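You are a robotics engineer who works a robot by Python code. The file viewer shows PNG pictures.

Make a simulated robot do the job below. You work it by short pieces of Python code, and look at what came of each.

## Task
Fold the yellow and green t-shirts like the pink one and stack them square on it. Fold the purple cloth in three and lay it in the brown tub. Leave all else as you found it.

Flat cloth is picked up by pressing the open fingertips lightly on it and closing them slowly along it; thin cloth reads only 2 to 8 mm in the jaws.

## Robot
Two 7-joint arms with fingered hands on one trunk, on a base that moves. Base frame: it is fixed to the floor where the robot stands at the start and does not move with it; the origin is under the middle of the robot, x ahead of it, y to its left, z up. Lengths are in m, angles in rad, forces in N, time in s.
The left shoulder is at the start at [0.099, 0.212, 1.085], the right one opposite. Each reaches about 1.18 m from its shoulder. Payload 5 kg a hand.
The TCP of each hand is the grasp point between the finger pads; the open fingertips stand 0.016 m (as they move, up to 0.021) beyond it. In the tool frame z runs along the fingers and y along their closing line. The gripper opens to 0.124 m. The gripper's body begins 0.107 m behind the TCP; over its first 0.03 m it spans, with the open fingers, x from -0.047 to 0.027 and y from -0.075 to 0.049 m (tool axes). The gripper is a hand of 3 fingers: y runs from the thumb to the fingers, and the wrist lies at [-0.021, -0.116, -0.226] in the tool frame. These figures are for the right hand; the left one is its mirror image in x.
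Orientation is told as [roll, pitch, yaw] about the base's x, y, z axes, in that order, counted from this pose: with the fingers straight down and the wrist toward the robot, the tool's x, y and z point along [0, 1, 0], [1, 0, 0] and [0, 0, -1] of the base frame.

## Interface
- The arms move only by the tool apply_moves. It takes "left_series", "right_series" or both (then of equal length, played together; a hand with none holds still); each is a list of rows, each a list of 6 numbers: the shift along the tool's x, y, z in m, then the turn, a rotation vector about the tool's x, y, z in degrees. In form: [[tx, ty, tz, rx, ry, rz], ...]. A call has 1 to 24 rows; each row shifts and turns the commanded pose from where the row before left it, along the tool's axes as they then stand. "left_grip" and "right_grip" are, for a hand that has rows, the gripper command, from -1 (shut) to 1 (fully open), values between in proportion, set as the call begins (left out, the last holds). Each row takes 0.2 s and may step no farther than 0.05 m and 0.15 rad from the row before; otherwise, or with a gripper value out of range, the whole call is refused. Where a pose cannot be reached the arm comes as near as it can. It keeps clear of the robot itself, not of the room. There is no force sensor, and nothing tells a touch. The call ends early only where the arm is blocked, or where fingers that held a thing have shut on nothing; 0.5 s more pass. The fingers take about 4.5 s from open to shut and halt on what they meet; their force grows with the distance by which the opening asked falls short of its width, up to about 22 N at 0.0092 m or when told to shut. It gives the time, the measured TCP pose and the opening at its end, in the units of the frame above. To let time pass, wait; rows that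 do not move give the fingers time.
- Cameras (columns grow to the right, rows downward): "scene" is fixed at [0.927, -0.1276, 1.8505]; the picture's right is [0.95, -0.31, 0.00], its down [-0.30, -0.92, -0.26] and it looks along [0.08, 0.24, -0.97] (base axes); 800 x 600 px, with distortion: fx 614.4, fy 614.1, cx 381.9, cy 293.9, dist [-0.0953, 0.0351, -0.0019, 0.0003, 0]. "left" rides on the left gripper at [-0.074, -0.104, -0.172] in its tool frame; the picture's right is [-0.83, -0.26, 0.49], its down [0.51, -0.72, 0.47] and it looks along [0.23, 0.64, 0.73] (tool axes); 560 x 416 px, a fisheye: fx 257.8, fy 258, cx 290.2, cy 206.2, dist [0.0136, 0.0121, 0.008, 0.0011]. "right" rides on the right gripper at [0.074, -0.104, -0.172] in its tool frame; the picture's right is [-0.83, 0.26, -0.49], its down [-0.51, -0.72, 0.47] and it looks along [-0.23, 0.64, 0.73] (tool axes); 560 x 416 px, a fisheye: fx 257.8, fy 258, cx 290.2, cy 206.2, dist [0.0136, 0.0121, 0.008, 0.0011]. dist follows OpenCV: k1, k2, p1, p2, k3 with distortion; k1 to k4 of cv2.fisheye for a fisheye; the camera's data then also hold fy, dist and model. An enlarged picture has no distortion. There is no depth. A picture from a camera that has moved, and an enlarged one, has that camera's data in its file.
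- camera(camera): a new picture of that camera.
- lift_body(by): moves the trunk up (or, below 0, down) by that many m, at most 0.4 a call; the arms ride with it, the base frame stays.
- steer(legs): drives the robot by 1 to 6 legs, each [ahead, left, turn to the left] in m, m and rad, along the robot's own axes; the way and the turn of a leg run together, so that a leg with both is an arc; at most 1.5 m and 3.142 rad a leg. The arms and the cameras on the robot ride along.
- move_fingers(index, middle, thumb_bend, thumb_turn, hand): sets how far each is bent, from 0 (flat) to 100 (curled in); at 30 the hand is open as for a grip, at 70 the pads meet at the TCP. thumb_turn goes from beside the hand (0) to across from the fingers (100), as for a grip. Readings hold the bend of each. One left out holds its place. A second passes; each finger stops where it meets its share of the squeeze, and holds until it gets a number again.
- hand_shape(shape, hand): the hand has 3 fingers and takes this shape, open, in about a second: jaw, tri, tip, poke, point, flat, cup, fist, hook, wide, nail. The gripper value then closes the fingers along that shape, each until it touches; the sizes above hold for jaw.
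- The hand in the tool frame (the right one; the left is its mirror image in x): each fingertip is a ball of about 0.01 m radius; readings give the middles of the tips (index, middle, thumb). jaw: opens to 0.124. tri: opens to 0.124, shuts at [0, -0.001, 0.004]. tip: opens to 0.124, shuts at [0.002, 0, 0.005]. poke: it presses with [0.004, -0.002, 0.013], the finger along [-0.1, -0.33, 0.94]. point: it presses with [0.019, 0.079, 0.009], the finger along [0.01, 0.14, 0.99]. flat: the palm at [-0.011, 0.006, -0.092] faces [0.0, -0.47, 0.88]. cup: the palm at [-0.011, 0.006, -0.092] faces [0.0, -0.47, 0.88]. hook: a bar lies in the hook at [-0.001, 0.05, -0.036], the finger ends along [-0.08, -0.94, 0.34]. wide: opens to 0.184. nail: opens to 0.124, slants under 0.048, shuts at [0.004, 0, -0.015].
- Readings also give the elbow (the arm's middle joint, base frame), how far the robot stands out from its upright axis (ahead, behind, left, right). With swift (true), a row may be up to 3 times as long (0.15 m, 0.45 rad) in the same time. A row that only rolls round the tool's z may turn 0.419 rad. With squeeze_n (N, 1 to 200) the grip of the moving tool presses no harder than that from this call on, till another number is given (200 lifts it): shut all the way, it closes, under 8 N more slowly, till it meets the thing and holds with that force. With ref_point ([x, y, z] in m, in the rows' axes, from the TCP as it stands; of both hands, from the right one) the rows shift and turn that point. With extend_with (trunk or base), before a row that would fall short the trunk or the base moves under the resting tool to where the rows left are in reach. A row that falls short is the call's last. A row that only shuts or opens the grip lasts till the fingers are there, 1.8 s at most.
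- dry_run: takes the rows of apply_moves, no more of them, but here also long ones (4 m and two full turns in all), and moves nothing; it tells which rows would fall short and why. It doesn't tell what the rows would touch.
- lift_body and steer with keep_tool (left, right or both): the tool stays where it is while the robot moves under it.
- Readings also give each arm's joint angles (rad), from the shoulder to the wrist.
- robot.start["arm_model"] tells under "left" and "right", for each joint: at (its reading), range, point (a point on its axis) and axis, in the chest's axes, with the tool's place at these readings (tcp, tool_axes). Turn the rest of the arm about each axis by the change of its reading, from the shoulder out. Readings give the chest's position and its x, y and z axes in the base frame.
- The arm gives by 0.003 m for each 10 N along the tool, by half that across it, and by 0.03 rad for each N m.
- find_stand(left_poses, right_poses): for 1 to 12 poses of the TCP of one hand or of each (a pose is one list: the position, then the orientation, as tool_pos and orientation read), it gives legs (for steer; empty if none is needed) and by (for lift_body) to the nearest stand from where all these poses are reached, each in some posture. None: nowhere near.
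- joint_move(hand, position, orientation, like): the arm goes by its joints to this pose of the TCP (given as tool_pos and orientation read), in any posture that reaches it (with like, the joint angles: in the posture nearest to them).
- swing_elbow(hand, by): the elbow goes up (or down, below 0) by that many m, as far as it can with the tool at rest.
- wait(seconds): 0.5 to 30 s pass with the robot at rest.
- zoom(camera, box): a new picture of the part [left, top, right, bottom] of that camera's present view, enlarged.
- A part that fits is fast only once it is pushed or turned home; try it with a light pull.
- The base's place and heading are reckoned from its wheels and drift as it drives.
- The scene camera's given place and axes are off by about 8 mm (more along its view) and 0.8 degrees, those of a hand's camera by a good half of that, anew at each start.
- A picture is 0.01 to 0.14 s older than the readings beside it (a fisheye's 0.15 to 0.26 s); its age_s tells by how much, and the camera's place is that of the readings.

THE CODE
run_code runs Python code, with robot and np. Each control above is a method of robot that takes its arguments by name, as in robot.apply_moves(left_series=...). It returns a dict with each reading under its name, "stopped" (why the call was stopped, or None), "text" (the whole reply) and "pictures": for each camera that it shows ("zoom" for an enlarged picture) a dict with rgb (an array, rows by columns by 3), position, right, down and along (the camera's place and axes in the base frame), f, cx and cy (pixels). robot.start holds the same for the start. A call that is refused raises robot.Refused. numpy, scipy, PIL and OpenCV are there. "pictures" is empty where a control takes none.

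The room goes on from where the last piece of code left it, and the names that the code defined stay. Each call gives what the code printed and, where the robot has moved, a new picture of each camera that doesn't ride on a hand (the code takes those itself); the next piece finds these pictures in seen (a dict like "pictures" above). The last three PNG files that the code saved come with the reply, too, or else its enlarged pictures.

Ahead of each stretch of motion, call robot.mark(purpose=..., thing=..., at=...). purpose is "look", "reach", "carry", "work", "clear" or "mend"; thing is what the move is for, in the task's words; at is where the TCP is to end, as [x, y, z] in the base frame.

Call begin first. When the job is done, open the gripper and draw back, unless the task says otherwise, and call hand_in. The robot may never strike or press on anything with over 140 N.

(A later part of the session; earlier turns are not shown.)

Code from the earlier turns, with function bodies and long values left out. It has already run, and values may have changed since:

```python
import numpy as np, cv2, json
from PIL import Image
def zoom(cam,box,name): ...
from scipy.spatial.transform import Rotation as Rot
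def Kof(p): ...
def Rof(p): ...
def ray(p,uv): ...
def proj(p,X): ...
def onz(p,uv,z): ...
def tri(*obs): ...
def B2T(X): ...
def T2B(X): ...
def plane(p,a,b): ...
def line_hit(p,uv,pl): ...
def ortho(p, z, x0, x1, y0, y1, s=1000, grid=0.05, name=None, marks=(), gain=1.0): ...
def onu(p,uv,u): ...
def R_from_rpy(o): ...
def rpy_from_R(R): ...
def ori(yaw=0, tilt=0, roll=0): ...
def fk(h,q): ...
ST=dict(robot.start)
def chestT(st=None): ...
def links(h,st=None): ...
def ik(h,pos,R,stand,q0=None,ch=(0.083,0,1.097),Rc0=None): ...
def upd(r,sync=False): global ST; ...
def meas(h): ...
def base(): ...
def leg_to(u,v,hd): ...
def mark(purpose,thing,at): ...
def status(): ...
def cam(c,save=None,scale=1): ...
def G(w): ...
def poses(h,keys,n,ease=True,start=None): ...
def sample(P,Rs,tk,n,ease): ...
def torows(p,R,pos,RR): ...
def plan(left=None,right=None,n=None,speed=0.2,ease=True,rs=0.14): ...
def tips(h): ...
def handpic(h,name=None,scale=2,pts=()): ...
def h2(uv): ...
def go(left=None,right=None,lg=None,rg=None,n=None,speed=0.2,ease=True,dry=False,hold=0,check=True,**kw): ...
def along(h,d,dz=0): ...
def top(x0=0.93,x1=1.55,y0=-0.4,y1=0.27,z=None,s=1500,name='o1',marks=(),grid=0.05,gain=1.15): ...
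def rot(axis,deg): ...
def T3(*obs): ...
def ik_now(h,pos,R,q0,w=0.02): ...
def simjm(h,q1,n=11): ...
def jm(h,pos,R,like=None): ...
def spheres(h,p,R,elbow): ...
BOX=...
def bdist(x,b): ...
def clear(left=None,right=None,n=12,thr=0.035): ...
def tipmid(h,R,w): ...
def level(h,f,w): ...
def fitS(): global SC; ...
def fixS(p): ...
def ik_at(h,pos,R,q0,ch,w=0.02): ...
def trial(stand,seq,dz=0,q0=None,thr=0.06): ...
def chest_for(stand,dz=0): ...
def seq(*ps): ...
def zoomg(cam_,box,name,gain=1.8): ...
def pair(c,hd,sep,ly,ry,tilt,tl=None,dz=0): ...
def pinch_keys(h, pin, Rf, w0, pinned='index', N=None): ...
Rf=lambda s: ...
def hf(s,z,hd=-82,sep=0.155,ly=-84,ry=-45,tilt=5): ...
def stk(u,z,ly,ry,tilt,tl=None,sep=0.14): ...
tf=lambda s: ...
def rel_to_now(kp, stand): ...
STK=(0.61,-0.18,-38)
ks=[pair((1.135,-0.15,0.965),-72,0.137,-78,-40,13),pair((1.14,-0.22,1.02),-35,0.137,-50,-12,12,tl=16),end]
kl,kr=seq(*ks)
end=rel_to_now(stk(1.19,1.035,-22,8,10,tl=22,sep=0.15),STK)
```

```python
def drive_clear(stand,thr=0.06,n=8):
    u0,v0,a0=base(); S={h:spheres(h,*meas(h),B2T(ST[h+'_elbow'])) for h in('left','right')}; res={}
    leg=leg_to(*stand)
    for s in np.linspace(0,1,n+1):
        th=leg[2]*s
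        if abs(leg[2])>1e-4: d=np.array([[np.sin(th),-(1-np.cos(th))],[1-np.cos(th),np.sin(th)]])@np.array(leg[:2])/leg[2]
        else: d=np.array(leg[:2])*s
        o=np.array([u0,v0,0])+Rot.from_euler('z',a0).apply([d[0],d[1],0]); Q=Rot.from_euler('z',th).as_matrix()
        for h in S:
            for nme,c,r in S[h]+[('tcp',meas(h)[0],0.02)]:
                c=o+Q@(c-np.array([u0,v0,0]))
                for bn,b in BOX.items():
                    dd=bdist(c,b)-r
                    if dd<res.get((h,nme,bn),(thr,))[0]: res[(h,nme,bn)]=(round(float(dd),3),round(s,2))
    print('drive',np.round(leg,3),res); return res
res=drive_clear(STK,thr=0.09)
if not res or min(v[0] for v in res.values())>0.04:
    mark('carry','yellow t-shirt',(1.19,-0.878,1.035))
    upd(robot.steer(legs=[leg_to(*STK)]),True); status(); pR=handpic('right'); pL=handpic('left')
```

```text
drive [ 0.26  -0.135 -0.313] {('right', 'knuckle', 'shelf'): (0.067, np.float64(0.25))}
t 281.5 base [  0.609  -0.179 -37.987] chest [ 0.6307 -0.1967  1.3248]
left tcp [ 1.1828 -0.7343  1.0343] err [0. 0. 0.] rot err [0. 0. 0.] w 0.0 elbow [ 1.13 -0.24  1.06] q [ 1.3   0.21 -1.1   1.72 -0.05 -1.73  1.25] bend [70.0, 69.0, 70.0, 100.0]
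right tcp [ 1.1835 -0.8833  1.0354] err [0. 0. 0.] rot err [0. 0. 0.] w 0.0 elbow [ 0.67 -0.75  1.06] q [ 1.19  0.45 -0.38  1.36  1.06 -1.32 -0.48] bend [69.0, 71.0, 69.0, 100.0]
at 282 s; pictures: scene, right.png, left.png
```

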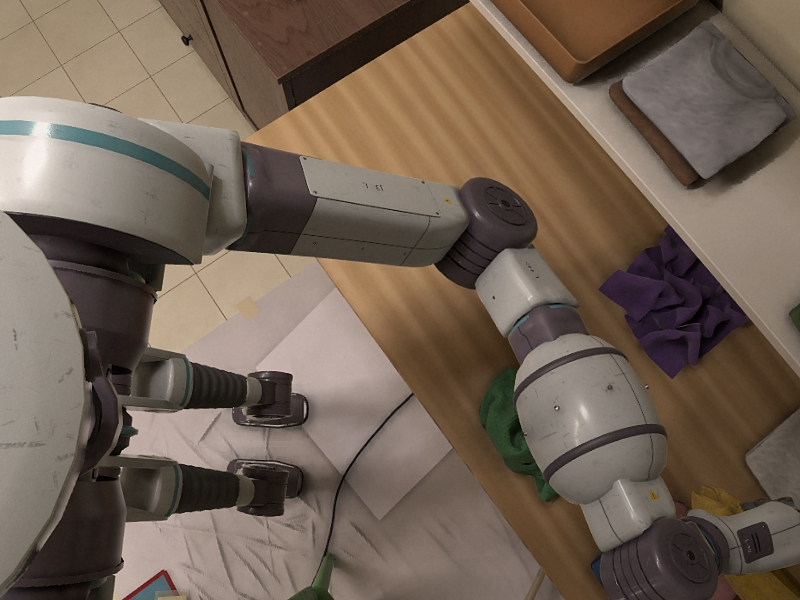

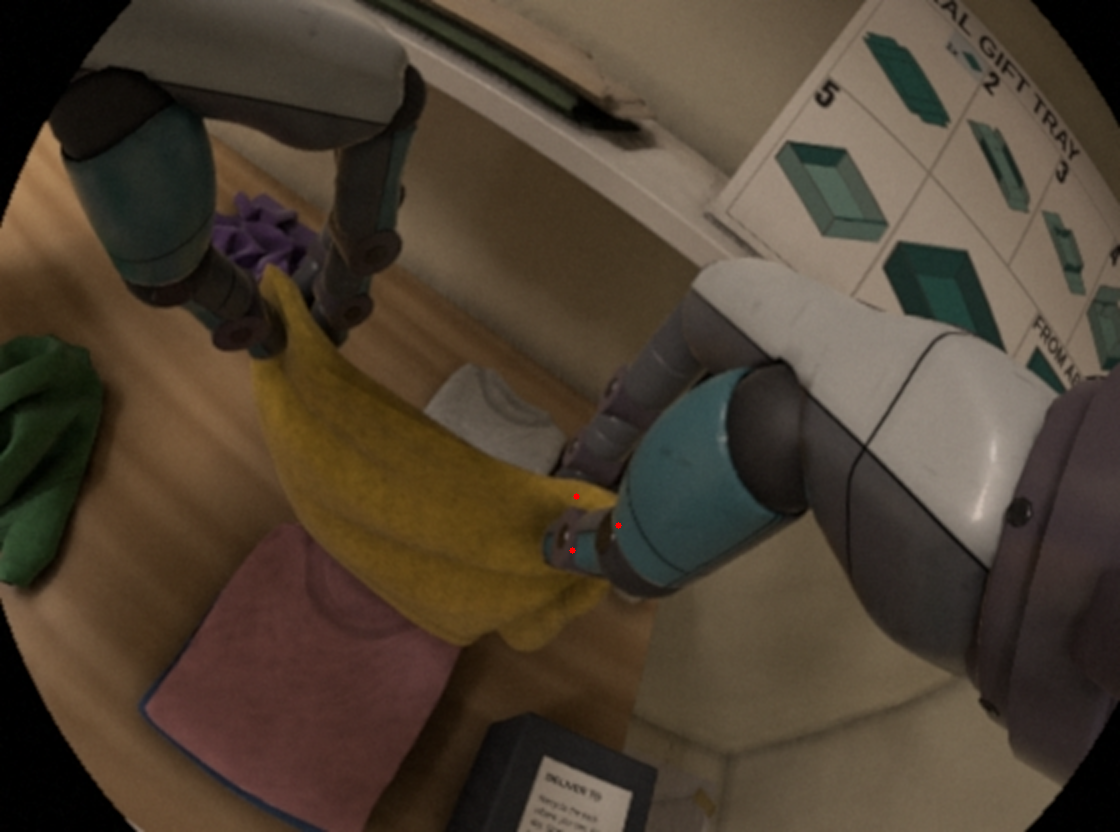

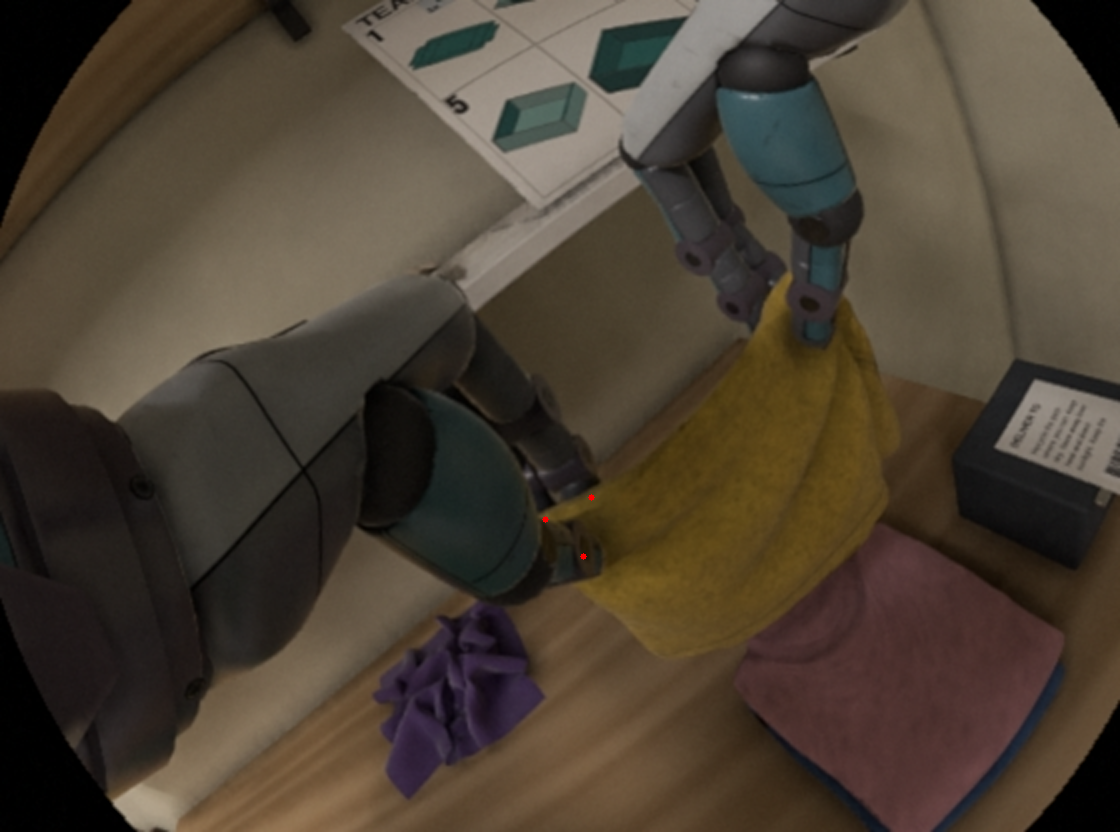

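```python
a=ortho(pR,0.808,0.98,1.30,-0.97,-0.66,s=1800,gain=1.7,grid=0.02); b=ortho(pL,0.808,0.98,1.30,-0.97,-0.66,s=1800,gain=1.7,grid=0.02)
Image.fromarray(np.hstack([a,b])).save('o2.png')
print('pink near-left',T3((pR,h2((146,708))),(pL,h2((895,835)))),'left shoulder',T3((pR,h2((277,527))),(pL,h2((737,682)))))
print('hem right',T3((pR,h2((460,645))),(pL,h2((885,500)))),'lobe',T3((pR,h2((530,652))),(pL,h2((898,445)))))
zS=zoomg('scene',[660,440,800,600],'z1',1.5)
```

```text
pink near-left (array([ 1.0425, -0.7453,  0.8308]), [0.0095, 0.0095]) left shoulder (array([ 1.1931, -0.7387,  0.8278]), [0.0053, 0.0053])
hem right (array([ 1.1801, -0.8891,  0.8721]), [0.0046, 0.0046]) lobe (array([ 1.2051, -0.9372,  0.8661]), [0.0044, 0.0044])
at 285 s; pictures: o2.png, z1.png
```

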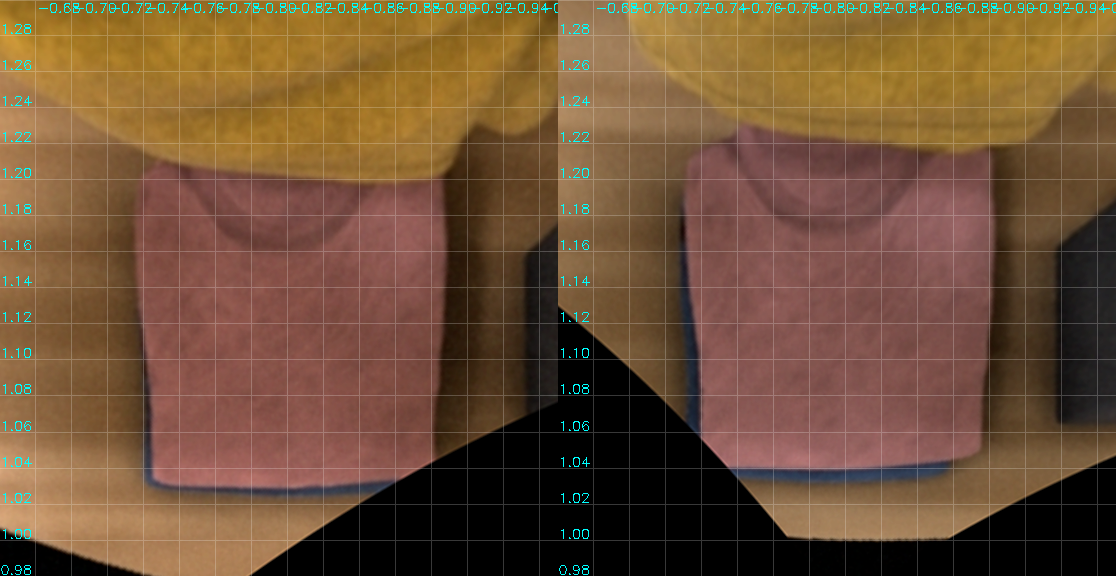

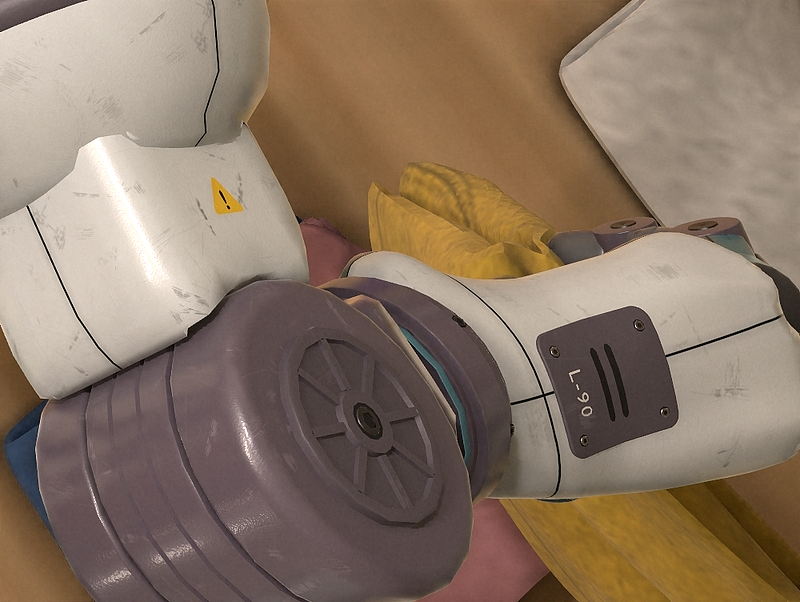

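```python
zR=zoomg('right',[205,255,325,345],'z1',2.2); zL=zoomg('left',[380,130,470,290],'z2',2.0)
for z in (0.865,0.88): print('L',B2T(onz(pL,h2([(660,655),(745,645),(885,500),(898,445),(580,585),(850,300)]),z)).round(3).tolist())
zSf=fixS(zS)
for z in (0.87,0.90): print(B2T(onz(zSf,[(372,183),(412,163)],z)).round(3).tolist())
```

```text
L [[1.234, -0.71, 0.865], [1.193, -0.756, 0.865], [1.189, -0.891, 0.865], [1.21, -0.936, 0.865], [1.348, -0.693, 0.865], [1.372, -1.09, 0.865]]
L [[1.222, -0.712, 0.88], [1.183, -0.755, 0.88], [1.18, -0.883, 0.88], [1.2, -0.926, 0.88], [1.331, -0.695, 0.88], [1.353, -1.072, 0.88]]
[[1.225, -0.707, 0.87], [1.244, -0.71, 0.87]]
[[1.213, -0.697, 0.9], [1.232, -0.701, 0.9]]
at 287 s; pictures: z1.png, z2.png
```

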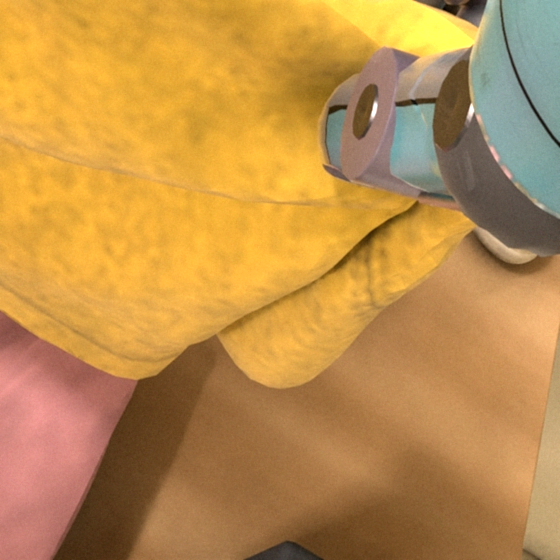

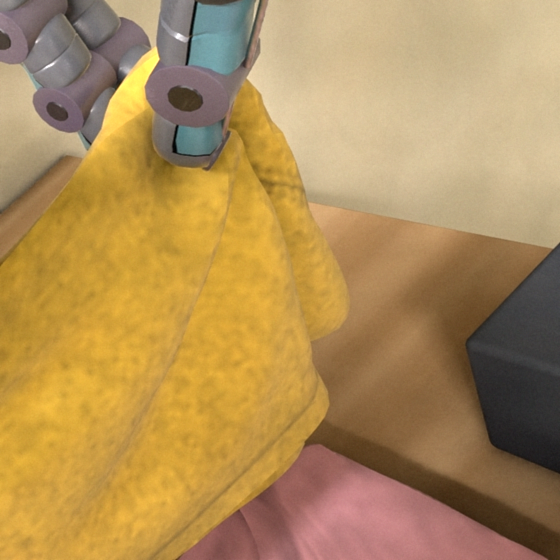

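```python
V0=-0.19
def pu(u,z,tilt,ly=-20,ry=20,sep=0.15,v=None,tl=None): return pair((u,V0 if v is None else v,z),0,sep,ly,ry,tilt,tl=tl)
for stand in [(0.42,-0.15,-3),(0.46,-0.12,-6)]:
    S=[pu(1.16,1.04,20),pu(1.29,0.975,40),pu(1.15,0.80,25),pu(1.30,0.80,0),pu(1.15,0.95,0),pu(0.99,0.80,20),pu(0.99,0.80,0),pu(1.1,1.03,0)]
    trial(stand,S,0.0,thr=0.05)
```

```text
stand (0.42, -0.15, -3) 0.0
0  | l e0.000 q2 0.76 q4 2.07 q6 -1.16 elb [0.79 0.35 1.11] {} | r e0.000 q2 0.28 q4 2.03 q6 -1.36 elb [ 0.69 -0.5   0.92] {} (0.074, 'cam', 'cam')
1  | l e0.000 q2 0.63 q4 1.73 q6 -0.64 elb [0.77 0.3  1.03] {'shelf': (0.049, 'knuckle')} | r e0.000 q2 0.24 q4 1.67 q6 -0.68 elb [ 0.68 -0.48  0.91] {'shelf': (0.049, 'knuckle')} (0.097, 'cam', 'cam')
2  | l e0.000 q2 0.68 q4 1.84 q6 -0.76 elb [0.7  0.32 0.98] {} | r e0.000 q2 0.27 q4 1.80 q6 -0.77 elb [ 0.56 -0.49  0.87] {'chair': (-0.014, 'elbow')} (0.081, 'cam', 'cam')
3  | l e0.001 q2 0.42 q4 1.26 q6 -0.99 elb [0.84 0.21 1.04] {} | r e0.000 q2 0.13 q4 1.20 q6 -1.14 elb [ 0.77 -0.43  0.97] {} (0.038, 'cam', 'cam')
4  | l e0.000 q2 0.63 q4 1.89 q6 -1.37 elb [0.81 0.3  1.06] {} | r e0.000 q2 0.23 q4 1.85 q6 -1.59 elb [ 0.71 -0.48  0.93] {} (0.038, 'cam', 'cam')
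5  | l e0.000 q2 0.75 q4 2.17 q6 -0.98 elb [0.61 0.36 0.97] {} | r e0.000 q2 0.32 q4 2.14 q6 -0.91 elb [ 0.42 -0.5   0.86] {'chair': (-0.019, 'elbow')} (0.074, 'cam', 'cam')
6  | l e0.000 q2 0.70 q4 2.11 q6 -1.28 elb [0.68 0.33 0.98] {} | r e0.000 q2 0.29 q4 2.09 q6 -1.39 elb [ 0.51 -0.49  0.86] {'chair': (-0.02, 'elbow')} (0.038, 'cam', 'cam')
7  | l e0.000 q2 0.62 q4 2.06 q6 -1.58 elb [0.81 0.29 1.06] {} | r e0.000 q2 0.20 q4 2.02 q6 -1.81 elb [ 0.73 -0.47  0.94] {} (0.038, 'cam', 'cam')
stand (0.46, -0.12, -6) 0.0
0  | l e0.000 q2 0.79 q4 2.18 q6 -1.25 elb [0.85 0.37 1.1 ] {} | r e0.000 q2 0.30 q4 2.10 q6 -1.38 elb [ 0.69 -0.49  0.92] {} (0.074, 'cam', 'cam')
1  | l e0.000 q2 0.70 q4 1.86 q6 -0.75 elb [0.82 0.34 1.03] {'shelf': (0.049, 'knuckle')} | r e0.000 q2 0.25 q4 1.75 q6 -0.70 elb [ 0.68 -0.47  0.9 ] {'shelf': (0.049, 'knuckle'), 'chair': (0.043, 'elbow')} (0.097, 'cam', 'cam')
2  | l e0.000 q2 0.72 q4 1.94 q6 -0.86 elb [0.75 0.36 0.99] {} | r e0.000 q2 0.30 q4 1.86 q6 -0.77 elb [ 0.55 -0.47  0.86] {'chair': (-0.016, 'elbow')} (0.081, 'cam', 'cam')
3  | l e0.000 q2 0.51 q4 1.42 q6 -1.03 elb [0.88 0.25 1.04] {} | r e0.000 q2 0.15 q4 1.31 q6 -1.18 elb [ 0.77 -0.42  0.95] {} (0.038, 'cam', 'cam')
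4  | l e0.000 q2 0.68 q4 2.01 q6 -1.41 elb [0.86 0.33 1.07] {} | r e0.000 q2 0.25 q4 1.93 q6 -1.61 elb [ 0.72 -0.47  0.92] {} (0.038, 'cam', 'cam')
5  | l e0.000 q2 0.80 q4 2.24 q6 -1.09 elb [0.68 0.39 0.98] {} | r e0.000 q2 0.36 q4 2.19 q6 -0.89 elb [ 0.41 -0.49  0.87] {'chair': (-0.012, 'elbow')} (0.074, 'cam', 'cam')
6  | l e0.000 q2 0.74 q4 2.20 q6 -1.33 elb [0.75 0.36 0.99] {} | r e0.000 q2 0.32 q4 2.15 q6 -1.38 elb [ 0.51 -0.48  0.86] {'chair': (-0.019, 'elbow')} (0.038, 'cam', 'cam')
7  | l e0.000 q2 0.68 q4 2.17 q6 -1.61 elb [0.87 0.33 1.08] {} | r e0.000 q2 0.22 q4 2.10 q6 -1.83 elb [ 0.73 -0.46  0.93] {} (0.038, 'cam', 'cam')
at 287 s; pictures: none, as the robot has not moved
```

```python
V0=-0.08; FS=(0.46,0.0,-6)
end=rel_to_now(pu(1.19,1.05,20,ly=-18,ry=18),FS); print([e[0].round(3) for e in end])
clear([end[0]],[end[1]],thr=0.08)
q0={'left':ST['left_joint angles'],'right':[1.3,0.6,-1.0,1.8,0.6,-1.1,0.4]}
S=[pu(1.19,1.05,20),pu(1.29,0.975,40),pu(1.15,0.80,25),pu(1.30,0.80,0),pu(1.15,0.95,0),pu(0.99,0.80,20),pu(0.99,0.80,0),pu(1.1,1.03,0)]
trial(FS,S,0.0,q0=q0,thr=0.07);
```

```text
[array([ 1.226, -0.57 ,  1.05 ]), array([ 1.146, -0.697,  1.05 ])]
left end q [ 1.2   0.73 -0.96  2.11  0.38 -1.28  0.94] elbow [1.2  0.   1.09]
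right end q [ 0.86  0.38 -0.39  2.03  0.47 -1.33  0.21] elbow [ 0.61 -0.66  0.95]
clear N 12 {('right', 'elbow', 'chair'): (0.067, 11), ('LR', 'cam', 'cam'): (0.047, 4), ('LR', 'cam', 'fore1'): (0.078, 0)}
stand (0.46, 0.0, -6) 0.0
0  | l e0.000 q2 0.75 q4 2.11 q6 -1.24 elb [0.86 0.47 1.1 ] {} | r e0.000 q2 0.75 q4 2.03 q6 -1.06 elb [ 0.74 -0.55  1.09] {} (0.074, 'cam', 'cam')
1  | l e0.000 q2 0.67 q4 1.85 q6 -0.76 elb [0.82 0.45 1.02] {'shelf': (0.049, 'knuckle'), 'tub': (0.063, 'knuckle')} | r e0.000 q2 0.60 q4 1.75 q6 -0.53 elb [ 0.71 -0.49  1.  ] {'shelf': (0.049, 'knuckle'), 'tub': (0.065, 'knuckle')} (0.097, 'cam', 'cam')
2  | l e0.000 q2 0.70 q4 1.93 q6 -0.87 elb [0.75 0.47 0.98] {} | r e0.000 q2 0.67 q4 1.86 q6 -0.63 elb [ 0.62 -0.51  0.96] {} (0.081, 'cam', 'cam')
3  | l e0.000 q2 0.48 q4 1.42 q6 -1.04 elb [0.88 0.36 1.03] {} | r e0.000 q2 0.40 q4 1.31 q6 -1.01 elb [ 0.8  -0.41  1.02] {} (0.038, 'cam', 'cam')
4  | l e0.000 q2 0.65 q4 2.00 q6 -1.43 elb [0.86 0.44 1.06] {} | r e0.000 q2 0.62 q4 1.93 q6 -1.36 elb [ 0.74 -0.5   1.04] {} (0.038, 'cam', 'cam')
5  | l e0.000 q2 0.77 q4 2.23 q6 -1.10 elb [0.68 0.5  0.97] {} | r e0.000 q2 0.76 q4 2.19 q6 -0.79 elb [ 0.49 -0.53  0.96] {} (0.074, 'cam', 'cam')
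6  | l e0.000 q2 0.71 q4 2.19 q6 -1.35 elb [0.74 0.47 0.98] {} | r e0.000 q2 0.71 q4 2.15 q6 -1.21 elb [ 0.57 -0.52  0.96] {} (0.038, 'cam', 'cam')
7  | l e0.000 q2 0.64 q4 2.16 q6 -1.63 elb [0.87 0.43 1.07] {} | r e0.000 q2 0.59 q4 2.10 q6 -1.59 elb [ 0.74 -0.49  1.03] {} (0.038, 'cam', 'cam')
at 287 s; pictures: none, as the robot has not moved
```

```python
mark('mend','yellow t-shirt',(1.19,V0-0.075,1.05))
upd(robot.swing_elbow(hand='right',by=0.07),False)
clear([end[0]],[end[1]],thr=0.07)
go([end[0]],[end[1]],speed=0.2); status()
res=drive_clear(FS,thr=0.09)
if not res or min(v[0] for v in res.values())>0.04:
    upd(robot.steer(legs=[leg_to(*FS)]),True); status(); pR=handpic('right'); pL=handpic('left'); zS=zoomg('scene',[330,110,560,300],'z1',1.4)
```

```text
left end q [ 1.2   0.73 -0.96  2.11  0.38 -1.28  0.94] elbow [1.2  0.   1.09]
right end q [ 1.04  0.64 -0.7   2.04  0.56 -1.17  0.52] elbow [ 0.57 -0.76  1.04]
clear N 12 {('right', 'fore2', 'pole'): (0.067, 0), ('LR', 'cam', 'cam'): (0.047, 4)}
t 290.1 base [  0.609  -0.179 -37.987] chest [ 0.6307 -0.1964  1.3251]
left tcp [ 1.2258 -0.5701  1.0501] err [-0.0001  0.0001  0.0001] rot err [ 0.005 -0.002  0.   ] w 0.0 elbow [1.2  0.   1.09] q [ 1.2   0.72 -0.96  2.11  0.38 -1.29  0.93] bend [70.0, 69.0, 70.0, 100.0]
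right tcp [ 1.1461 -0.6962  1.0509] err [-0.0003  0.0013  0.0009] rot err [ 0.002 -0.006  0.002] w 0.0 elbow [ 0.56 -0.77  1.04] q [ 1.06  0.66 -0.73  2.04  0.56 -1.15  0.55] bend [69.0, 71.0, 69.0, 100.0]
drive [-0.208  0.112  0.558] {('left', 'knuckle', 'shelf'): (0.061, np.float64(0.38)), ('left', 'elbow', 'shelf'): (0.081, np.float64(0.0)), ('left', 'elbow', 'tub'): (0.089, np.float64(0.0)), ('left', 'tcp', 'shelf'): (0.077, np.float64(0.38)), ('left', 'knuckle', 'shelfstack'): (0.086, np.float64(0.38)), ('left', 'knuckle', 'tub'): (0.082, np.float64(0.75))}
t 292.8 base [ 0.459 -0.002 -5.5  ] chest [ 0.489  -0.004   1.3249]
left tcp [1.192  0.0061 1.0497] err [0. 0. 0.] rot err [0. 0. 0.] w 0.0 elbow [0.86 0.47 1.09] q [ 1.2   0.73 -0.96  2.11  0.38 -1.28  0.94] bend [70.0, 69.0, 70.0, 100.0]
right tcp [ 1.1941 -0.1434  1.0495] err [0. 0. 0.] rot err [0. 0. 0.] w 0.0 elbow [ 0.74 -0.52  1.04] q [ 1.06  0.66 -0.73  2.04  0.57 -1.15  0.54] bend [68.0, 71.0, 69.0, 100.0]
at 294 s; pictures: scene, right.png, left.png, z1.png
```

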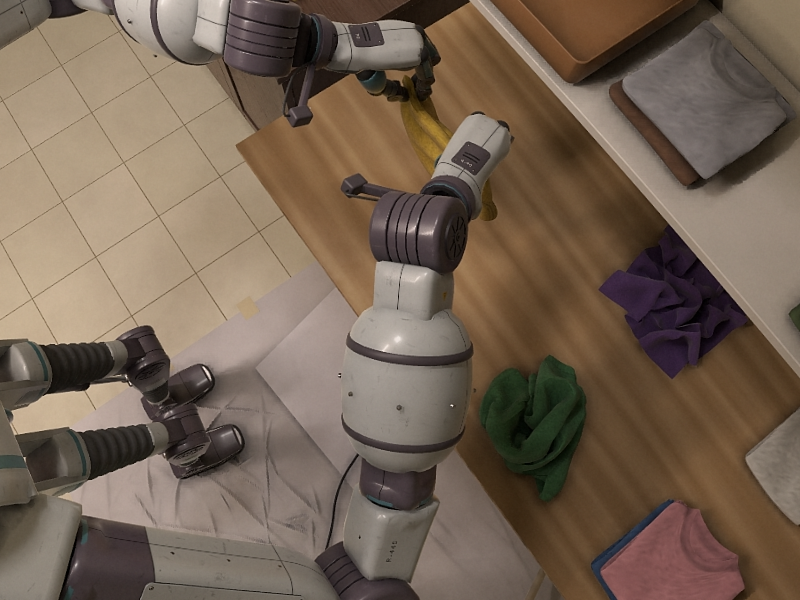

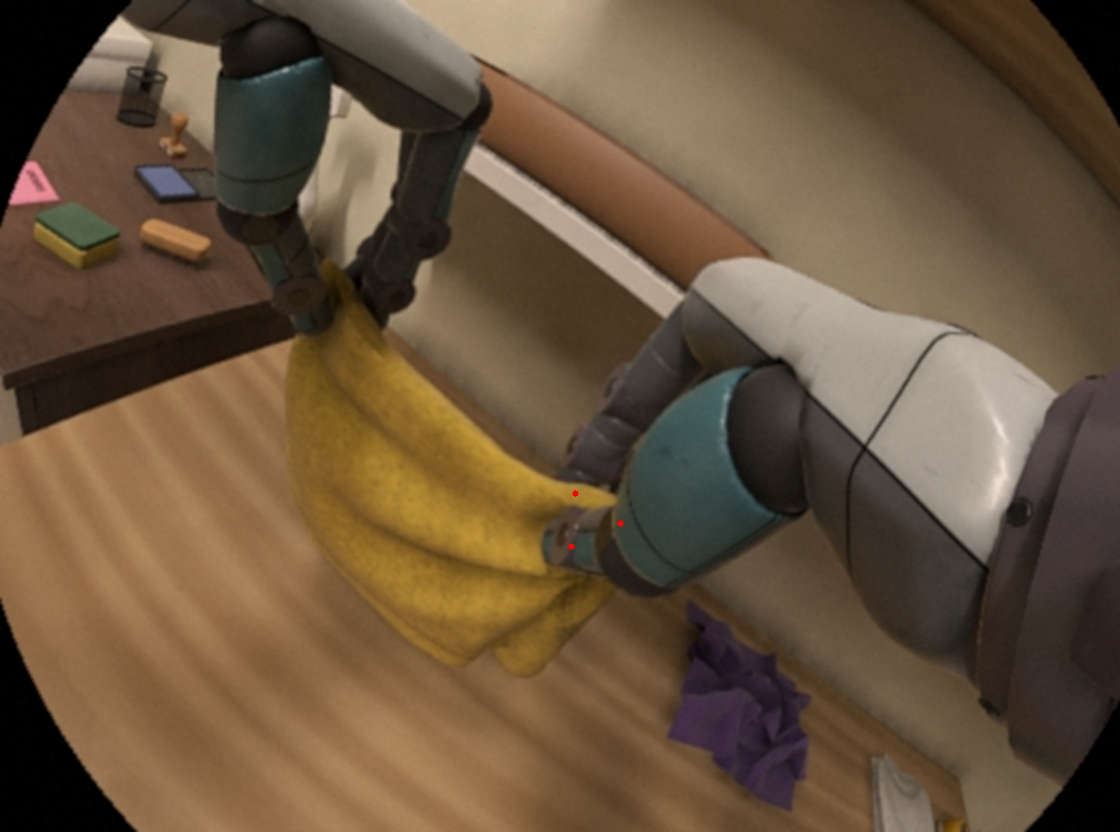

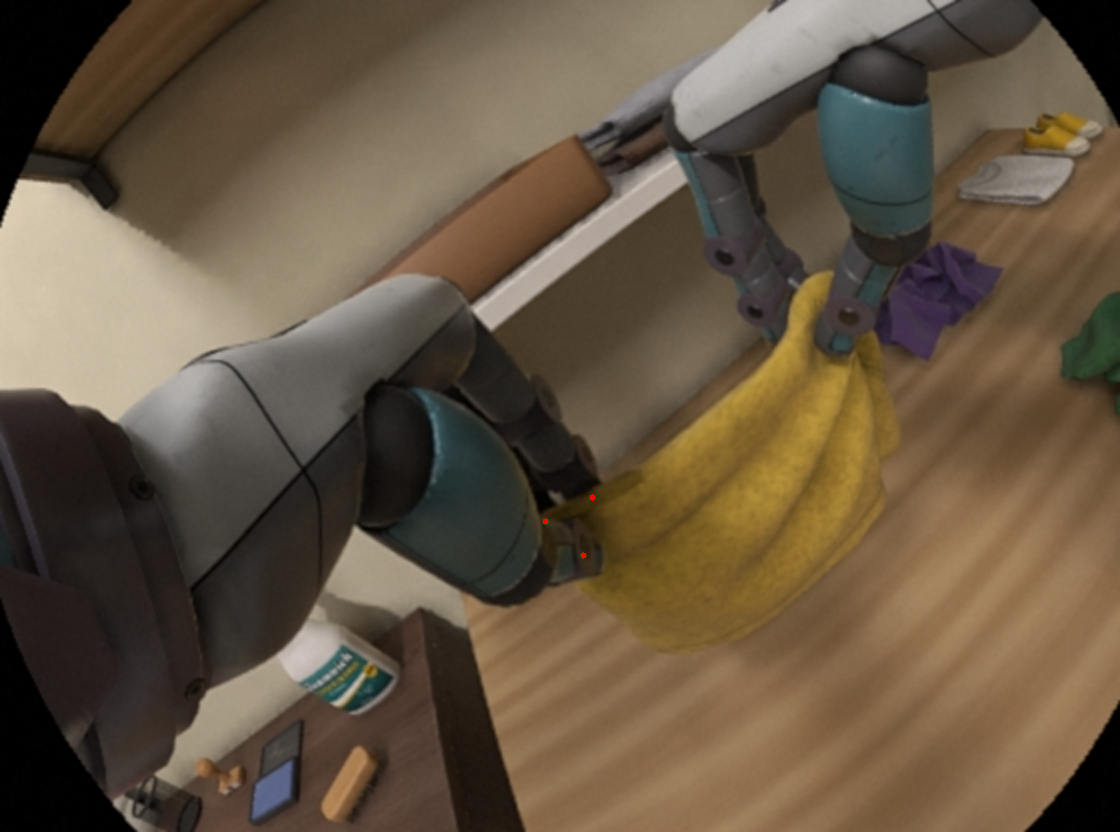

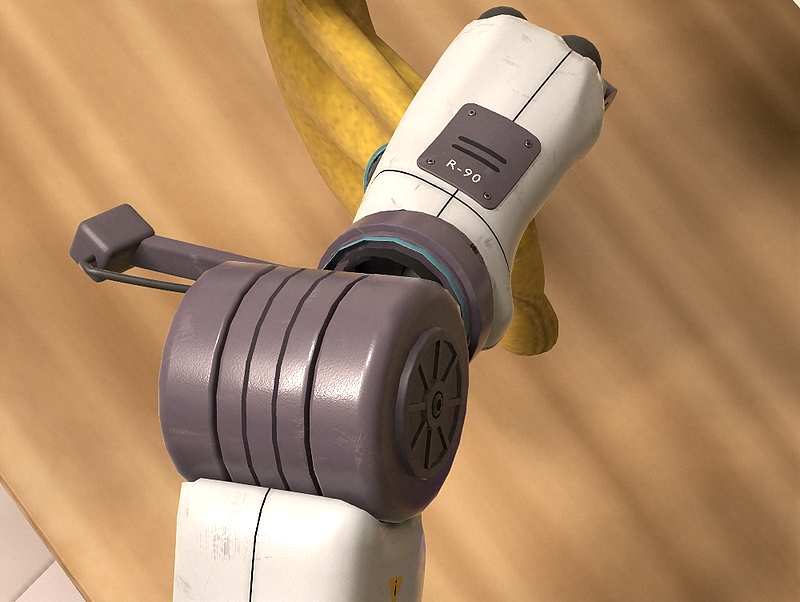

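```python
V0=-0.07
mark('mend','yellow t-shirt',(1.165,V0-0.077,0.805))
ks=[pu(1.255,1.0,35,-16,16,0.153),pu(1.29,0.972,40,-16,16,0.155),pu(1.262,0.935,38,-16,16,0.155),pu(1.205,0.865,35,-16,16,0.155),pu(1.168,0.804,32,-16,16,0.155)]
kl,kr=seq(*ks); clear(kl,kr,thr=0.05)
go(kl,kr,speed=0.13)
pR=handpic('right'); pL=handpic('left'); top(0.95,1.45,-0.35,0.25)
```

```text
left end q [ 0.74  0.67 -0.98  1.9  -0.37 -0.84  1.23] elbow [0.73 0.46 0.96]
right end q [ 0.56  0.56 -0.65  1.85 -0.   -0.57  0.63] elbow [ 0.59 -0.46  0.92]
clear N 12 {('left', 'thumbbase', 'table'): (0.04, 11), ('right', 'elbow', 'chair'): (0.039, 11), ('right', 'thumbbase', 'table'): (0.04, 11)}
at 299 s; pictures: scene, right.png, left.png, o1.png
```

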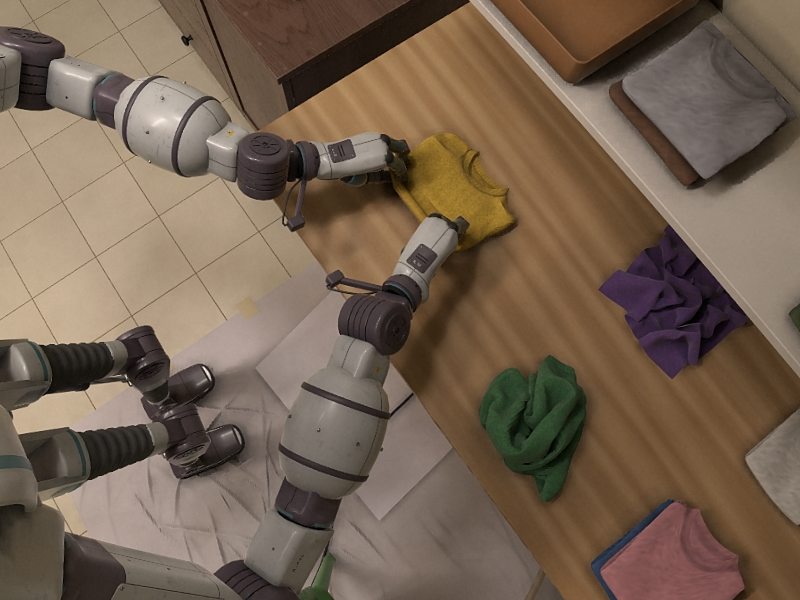

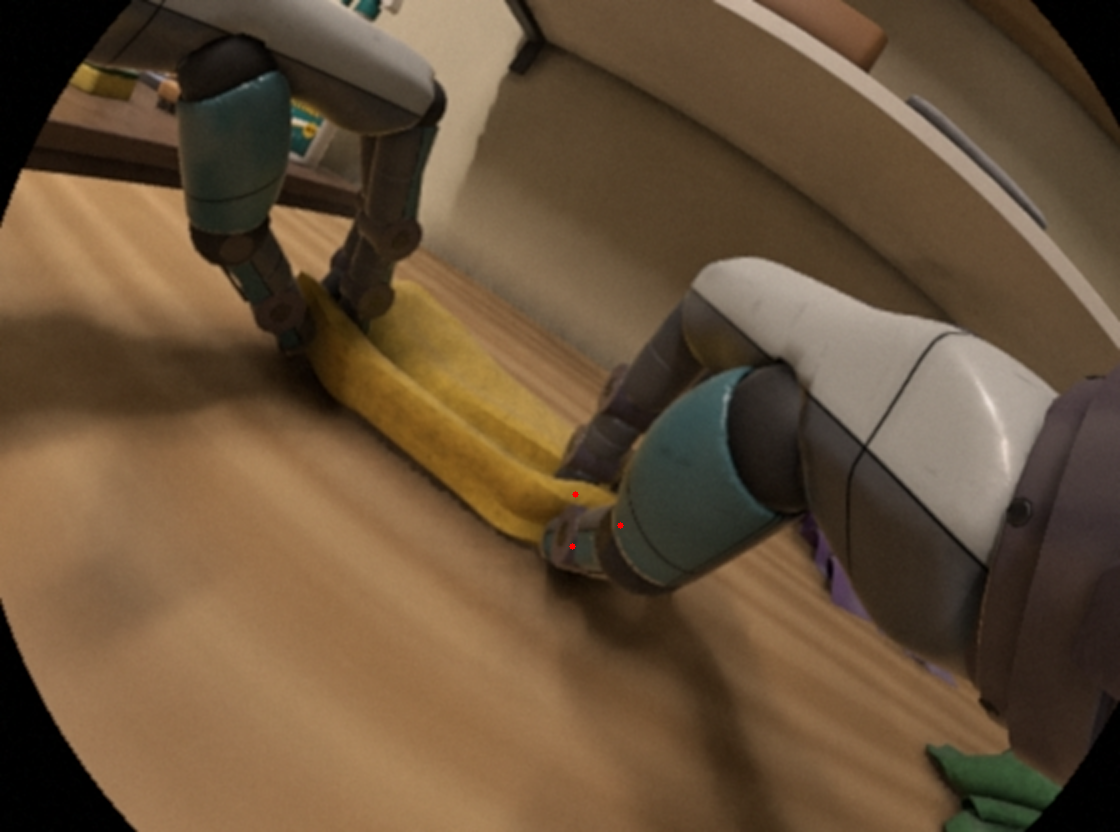

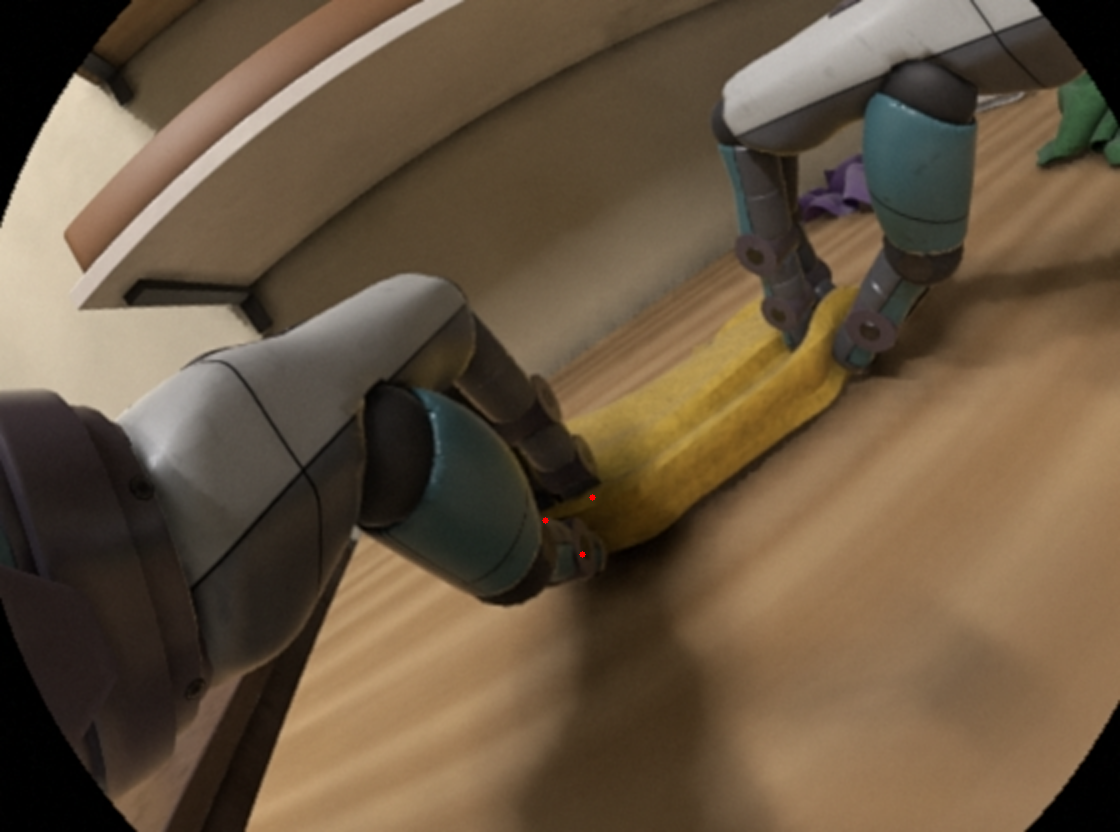

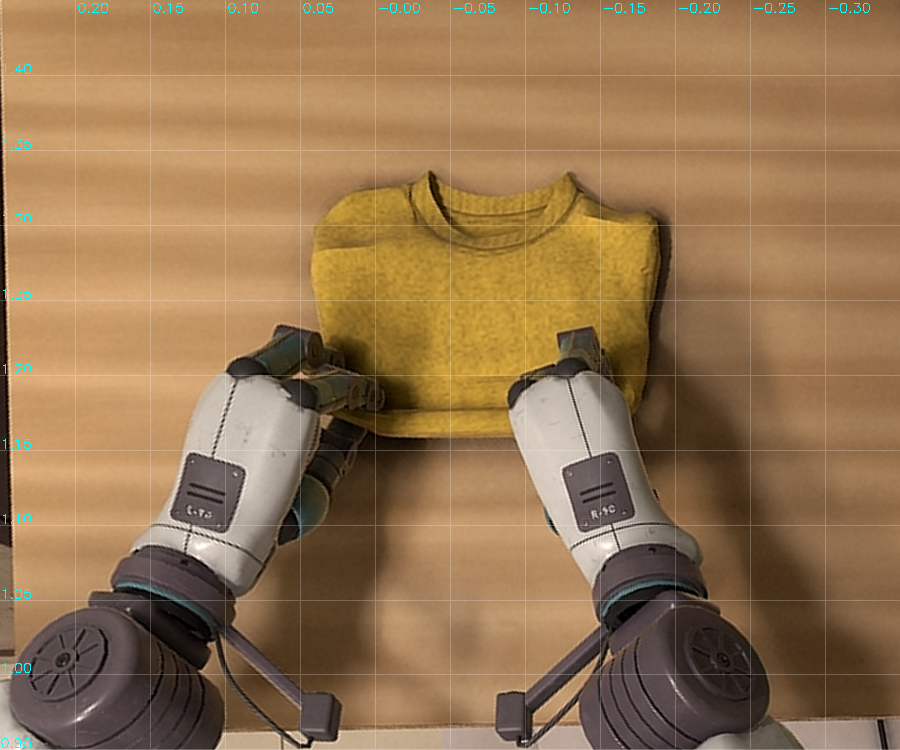

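```python
mark('clear','yellow t-shirt',(1.13,-0.15,0.86))
go([(along('left',-0.004,0.002),None)],[(along('right',-0.004,0.002),None)],lg=G(0.02),rg=G(0.02),n=4)
go([(along('left',-0.03,0.003),None),(along('left',-0.045,0.05),None),((1.06,0.09,0.89),ori(-40,15))],
   [(along('right',-0.03,0.003),None),(along('right',-0.04,0.05),None),((1.29,-0.095,0.855),ori(5,8))],lg=G(0.035),rg=G(0.035),speed=0.2)
mark('mend','yellow t-shirt',(1.31,-0.085,0.80))
pR=handpic('right'); pL=handpic('left'); 
ortho(pR,0.795,1.12,1.38,-0.22,0.07,s=2600,name='o2',gain=1.4,grid=0.02,marks=tips('right'))
```

```text
at 304 s; pictures: scene, right.png, left.png, o2.png
```

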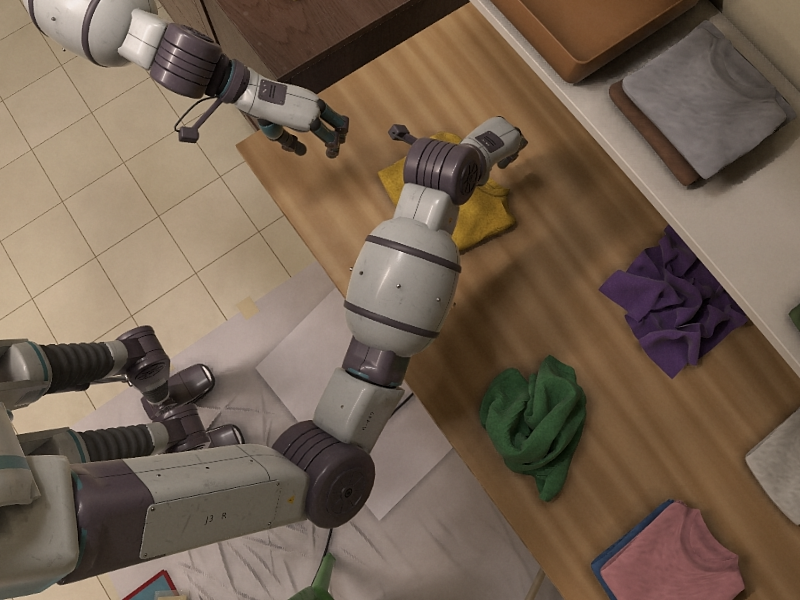

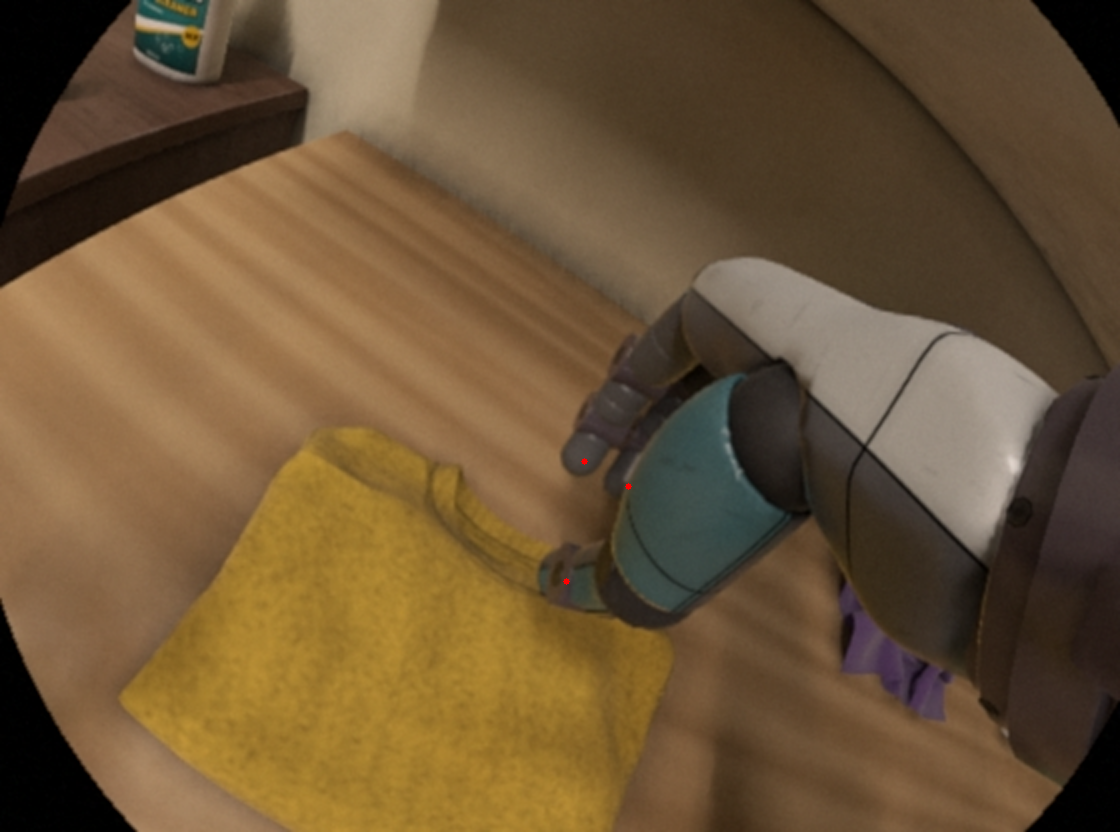

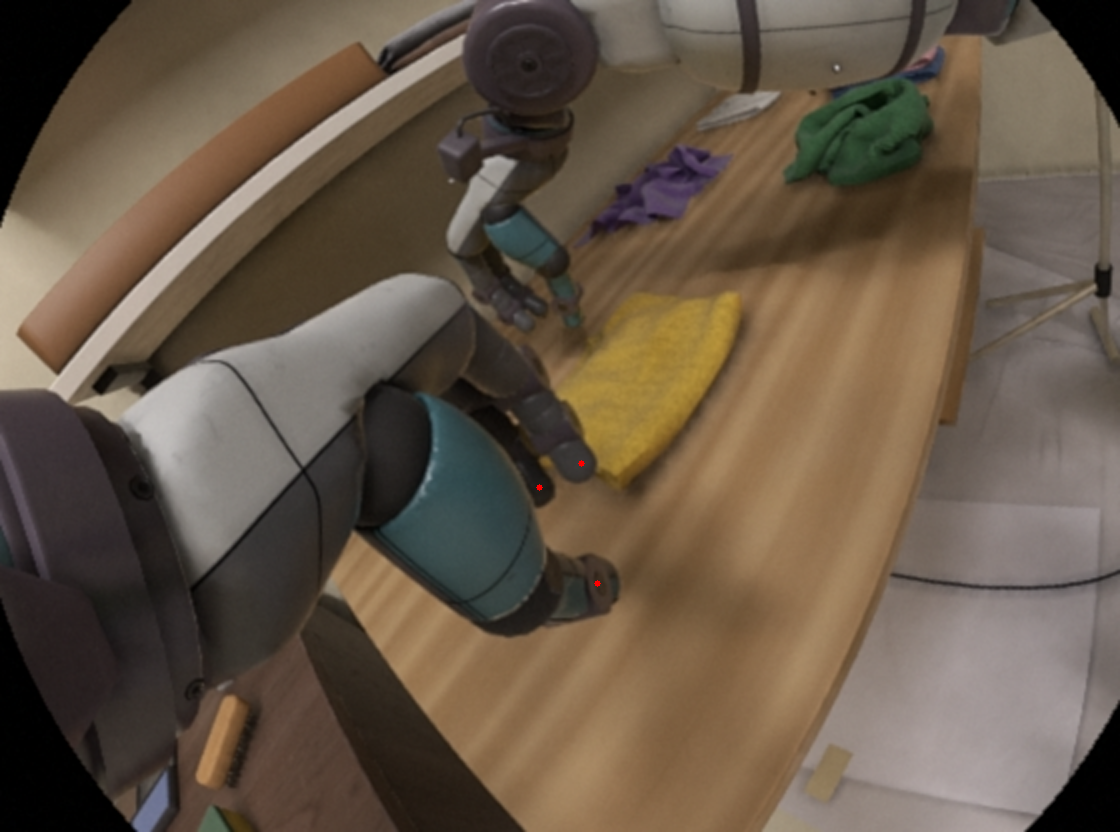

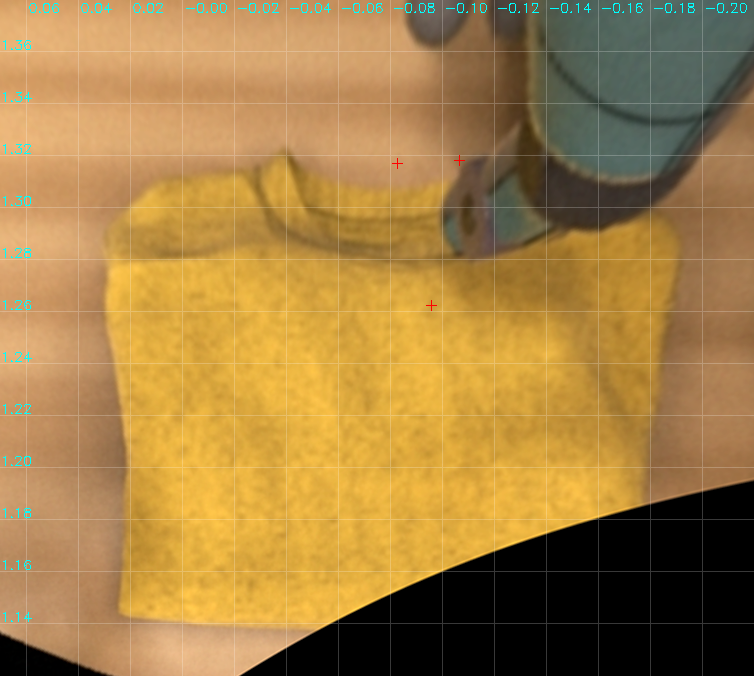

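```python
zL=zoomg('left',[265,135,335,205],'z2',1.5); zR=zoomg('right',[195,215,295,315],'z1',1.4)
```

```text
at 304 s; pictures: z2.png, z1.png
```

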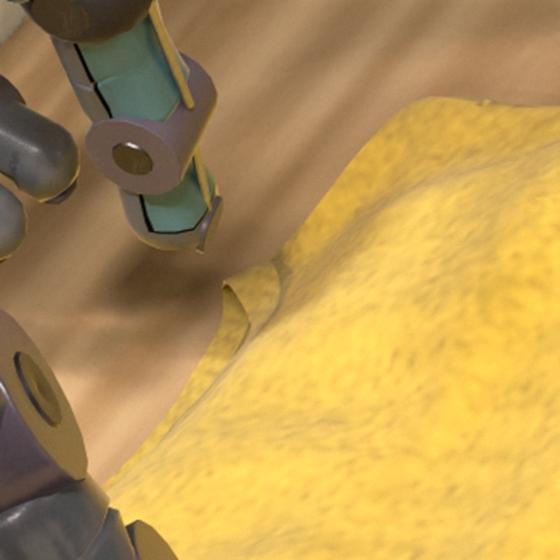

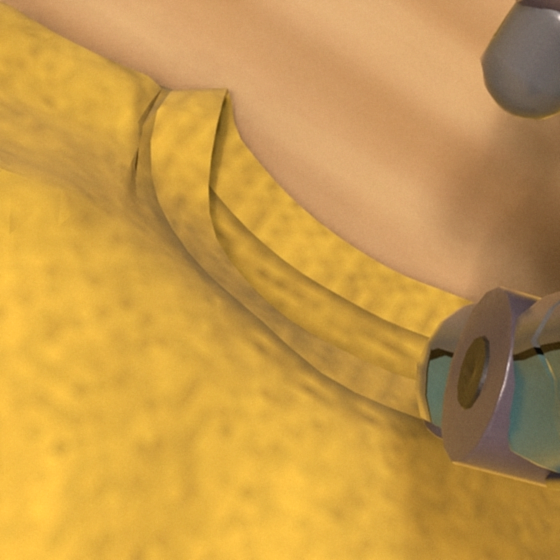

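```python
Rk=lambda s: ori(3,-3)
kR=pinch_keys('right',(1.293,-0.085,0.7935),Rk,0.03,pinned='thumb')
clear(None,[kR[0]],thr=0.05)
go(right=[(kR[0][0]+[-0.003,0,0.025],ori(4,2)),kR[0]],rg=G(0.03),n=6)
print(tips('right').round(4))
go(right=kR[1:],rg=-1,n=6,ease=False,hold=3); print(tips('right').round(4))
go(right=[((1.298,-0.085,0.83),ori(3,0)),((1.275,-0.085,0.875),ori(3,5))],speed=0.1)
pR=handpic('right'); pL=handpic('left')
```

```text
left end q [ 1.02  1.11 -1.16  2.2   0.49 -0.69  0.73] elbow [0.73 0.6  1.14]
right end q [ 1.08  0.19 -0.75  1.24  0.33 -1.19  0.5 ] elbow [ 0.82 -0.31  0.99]
clear N 12 {}
[[ 1.3412 -0.0743  0.7896]
 [ 1.3438 -0.0963  0.7887]
 [ 1.2925 -0.0844  0.794 ]]
[[ 1.3076 -0.0757  0.7917]
 [ 1.3062 -0.1     0.7917]
 [ 1.2951 -0.0841  0.7934]]
at 310 s; pictures: scene, right.png, left.png
```

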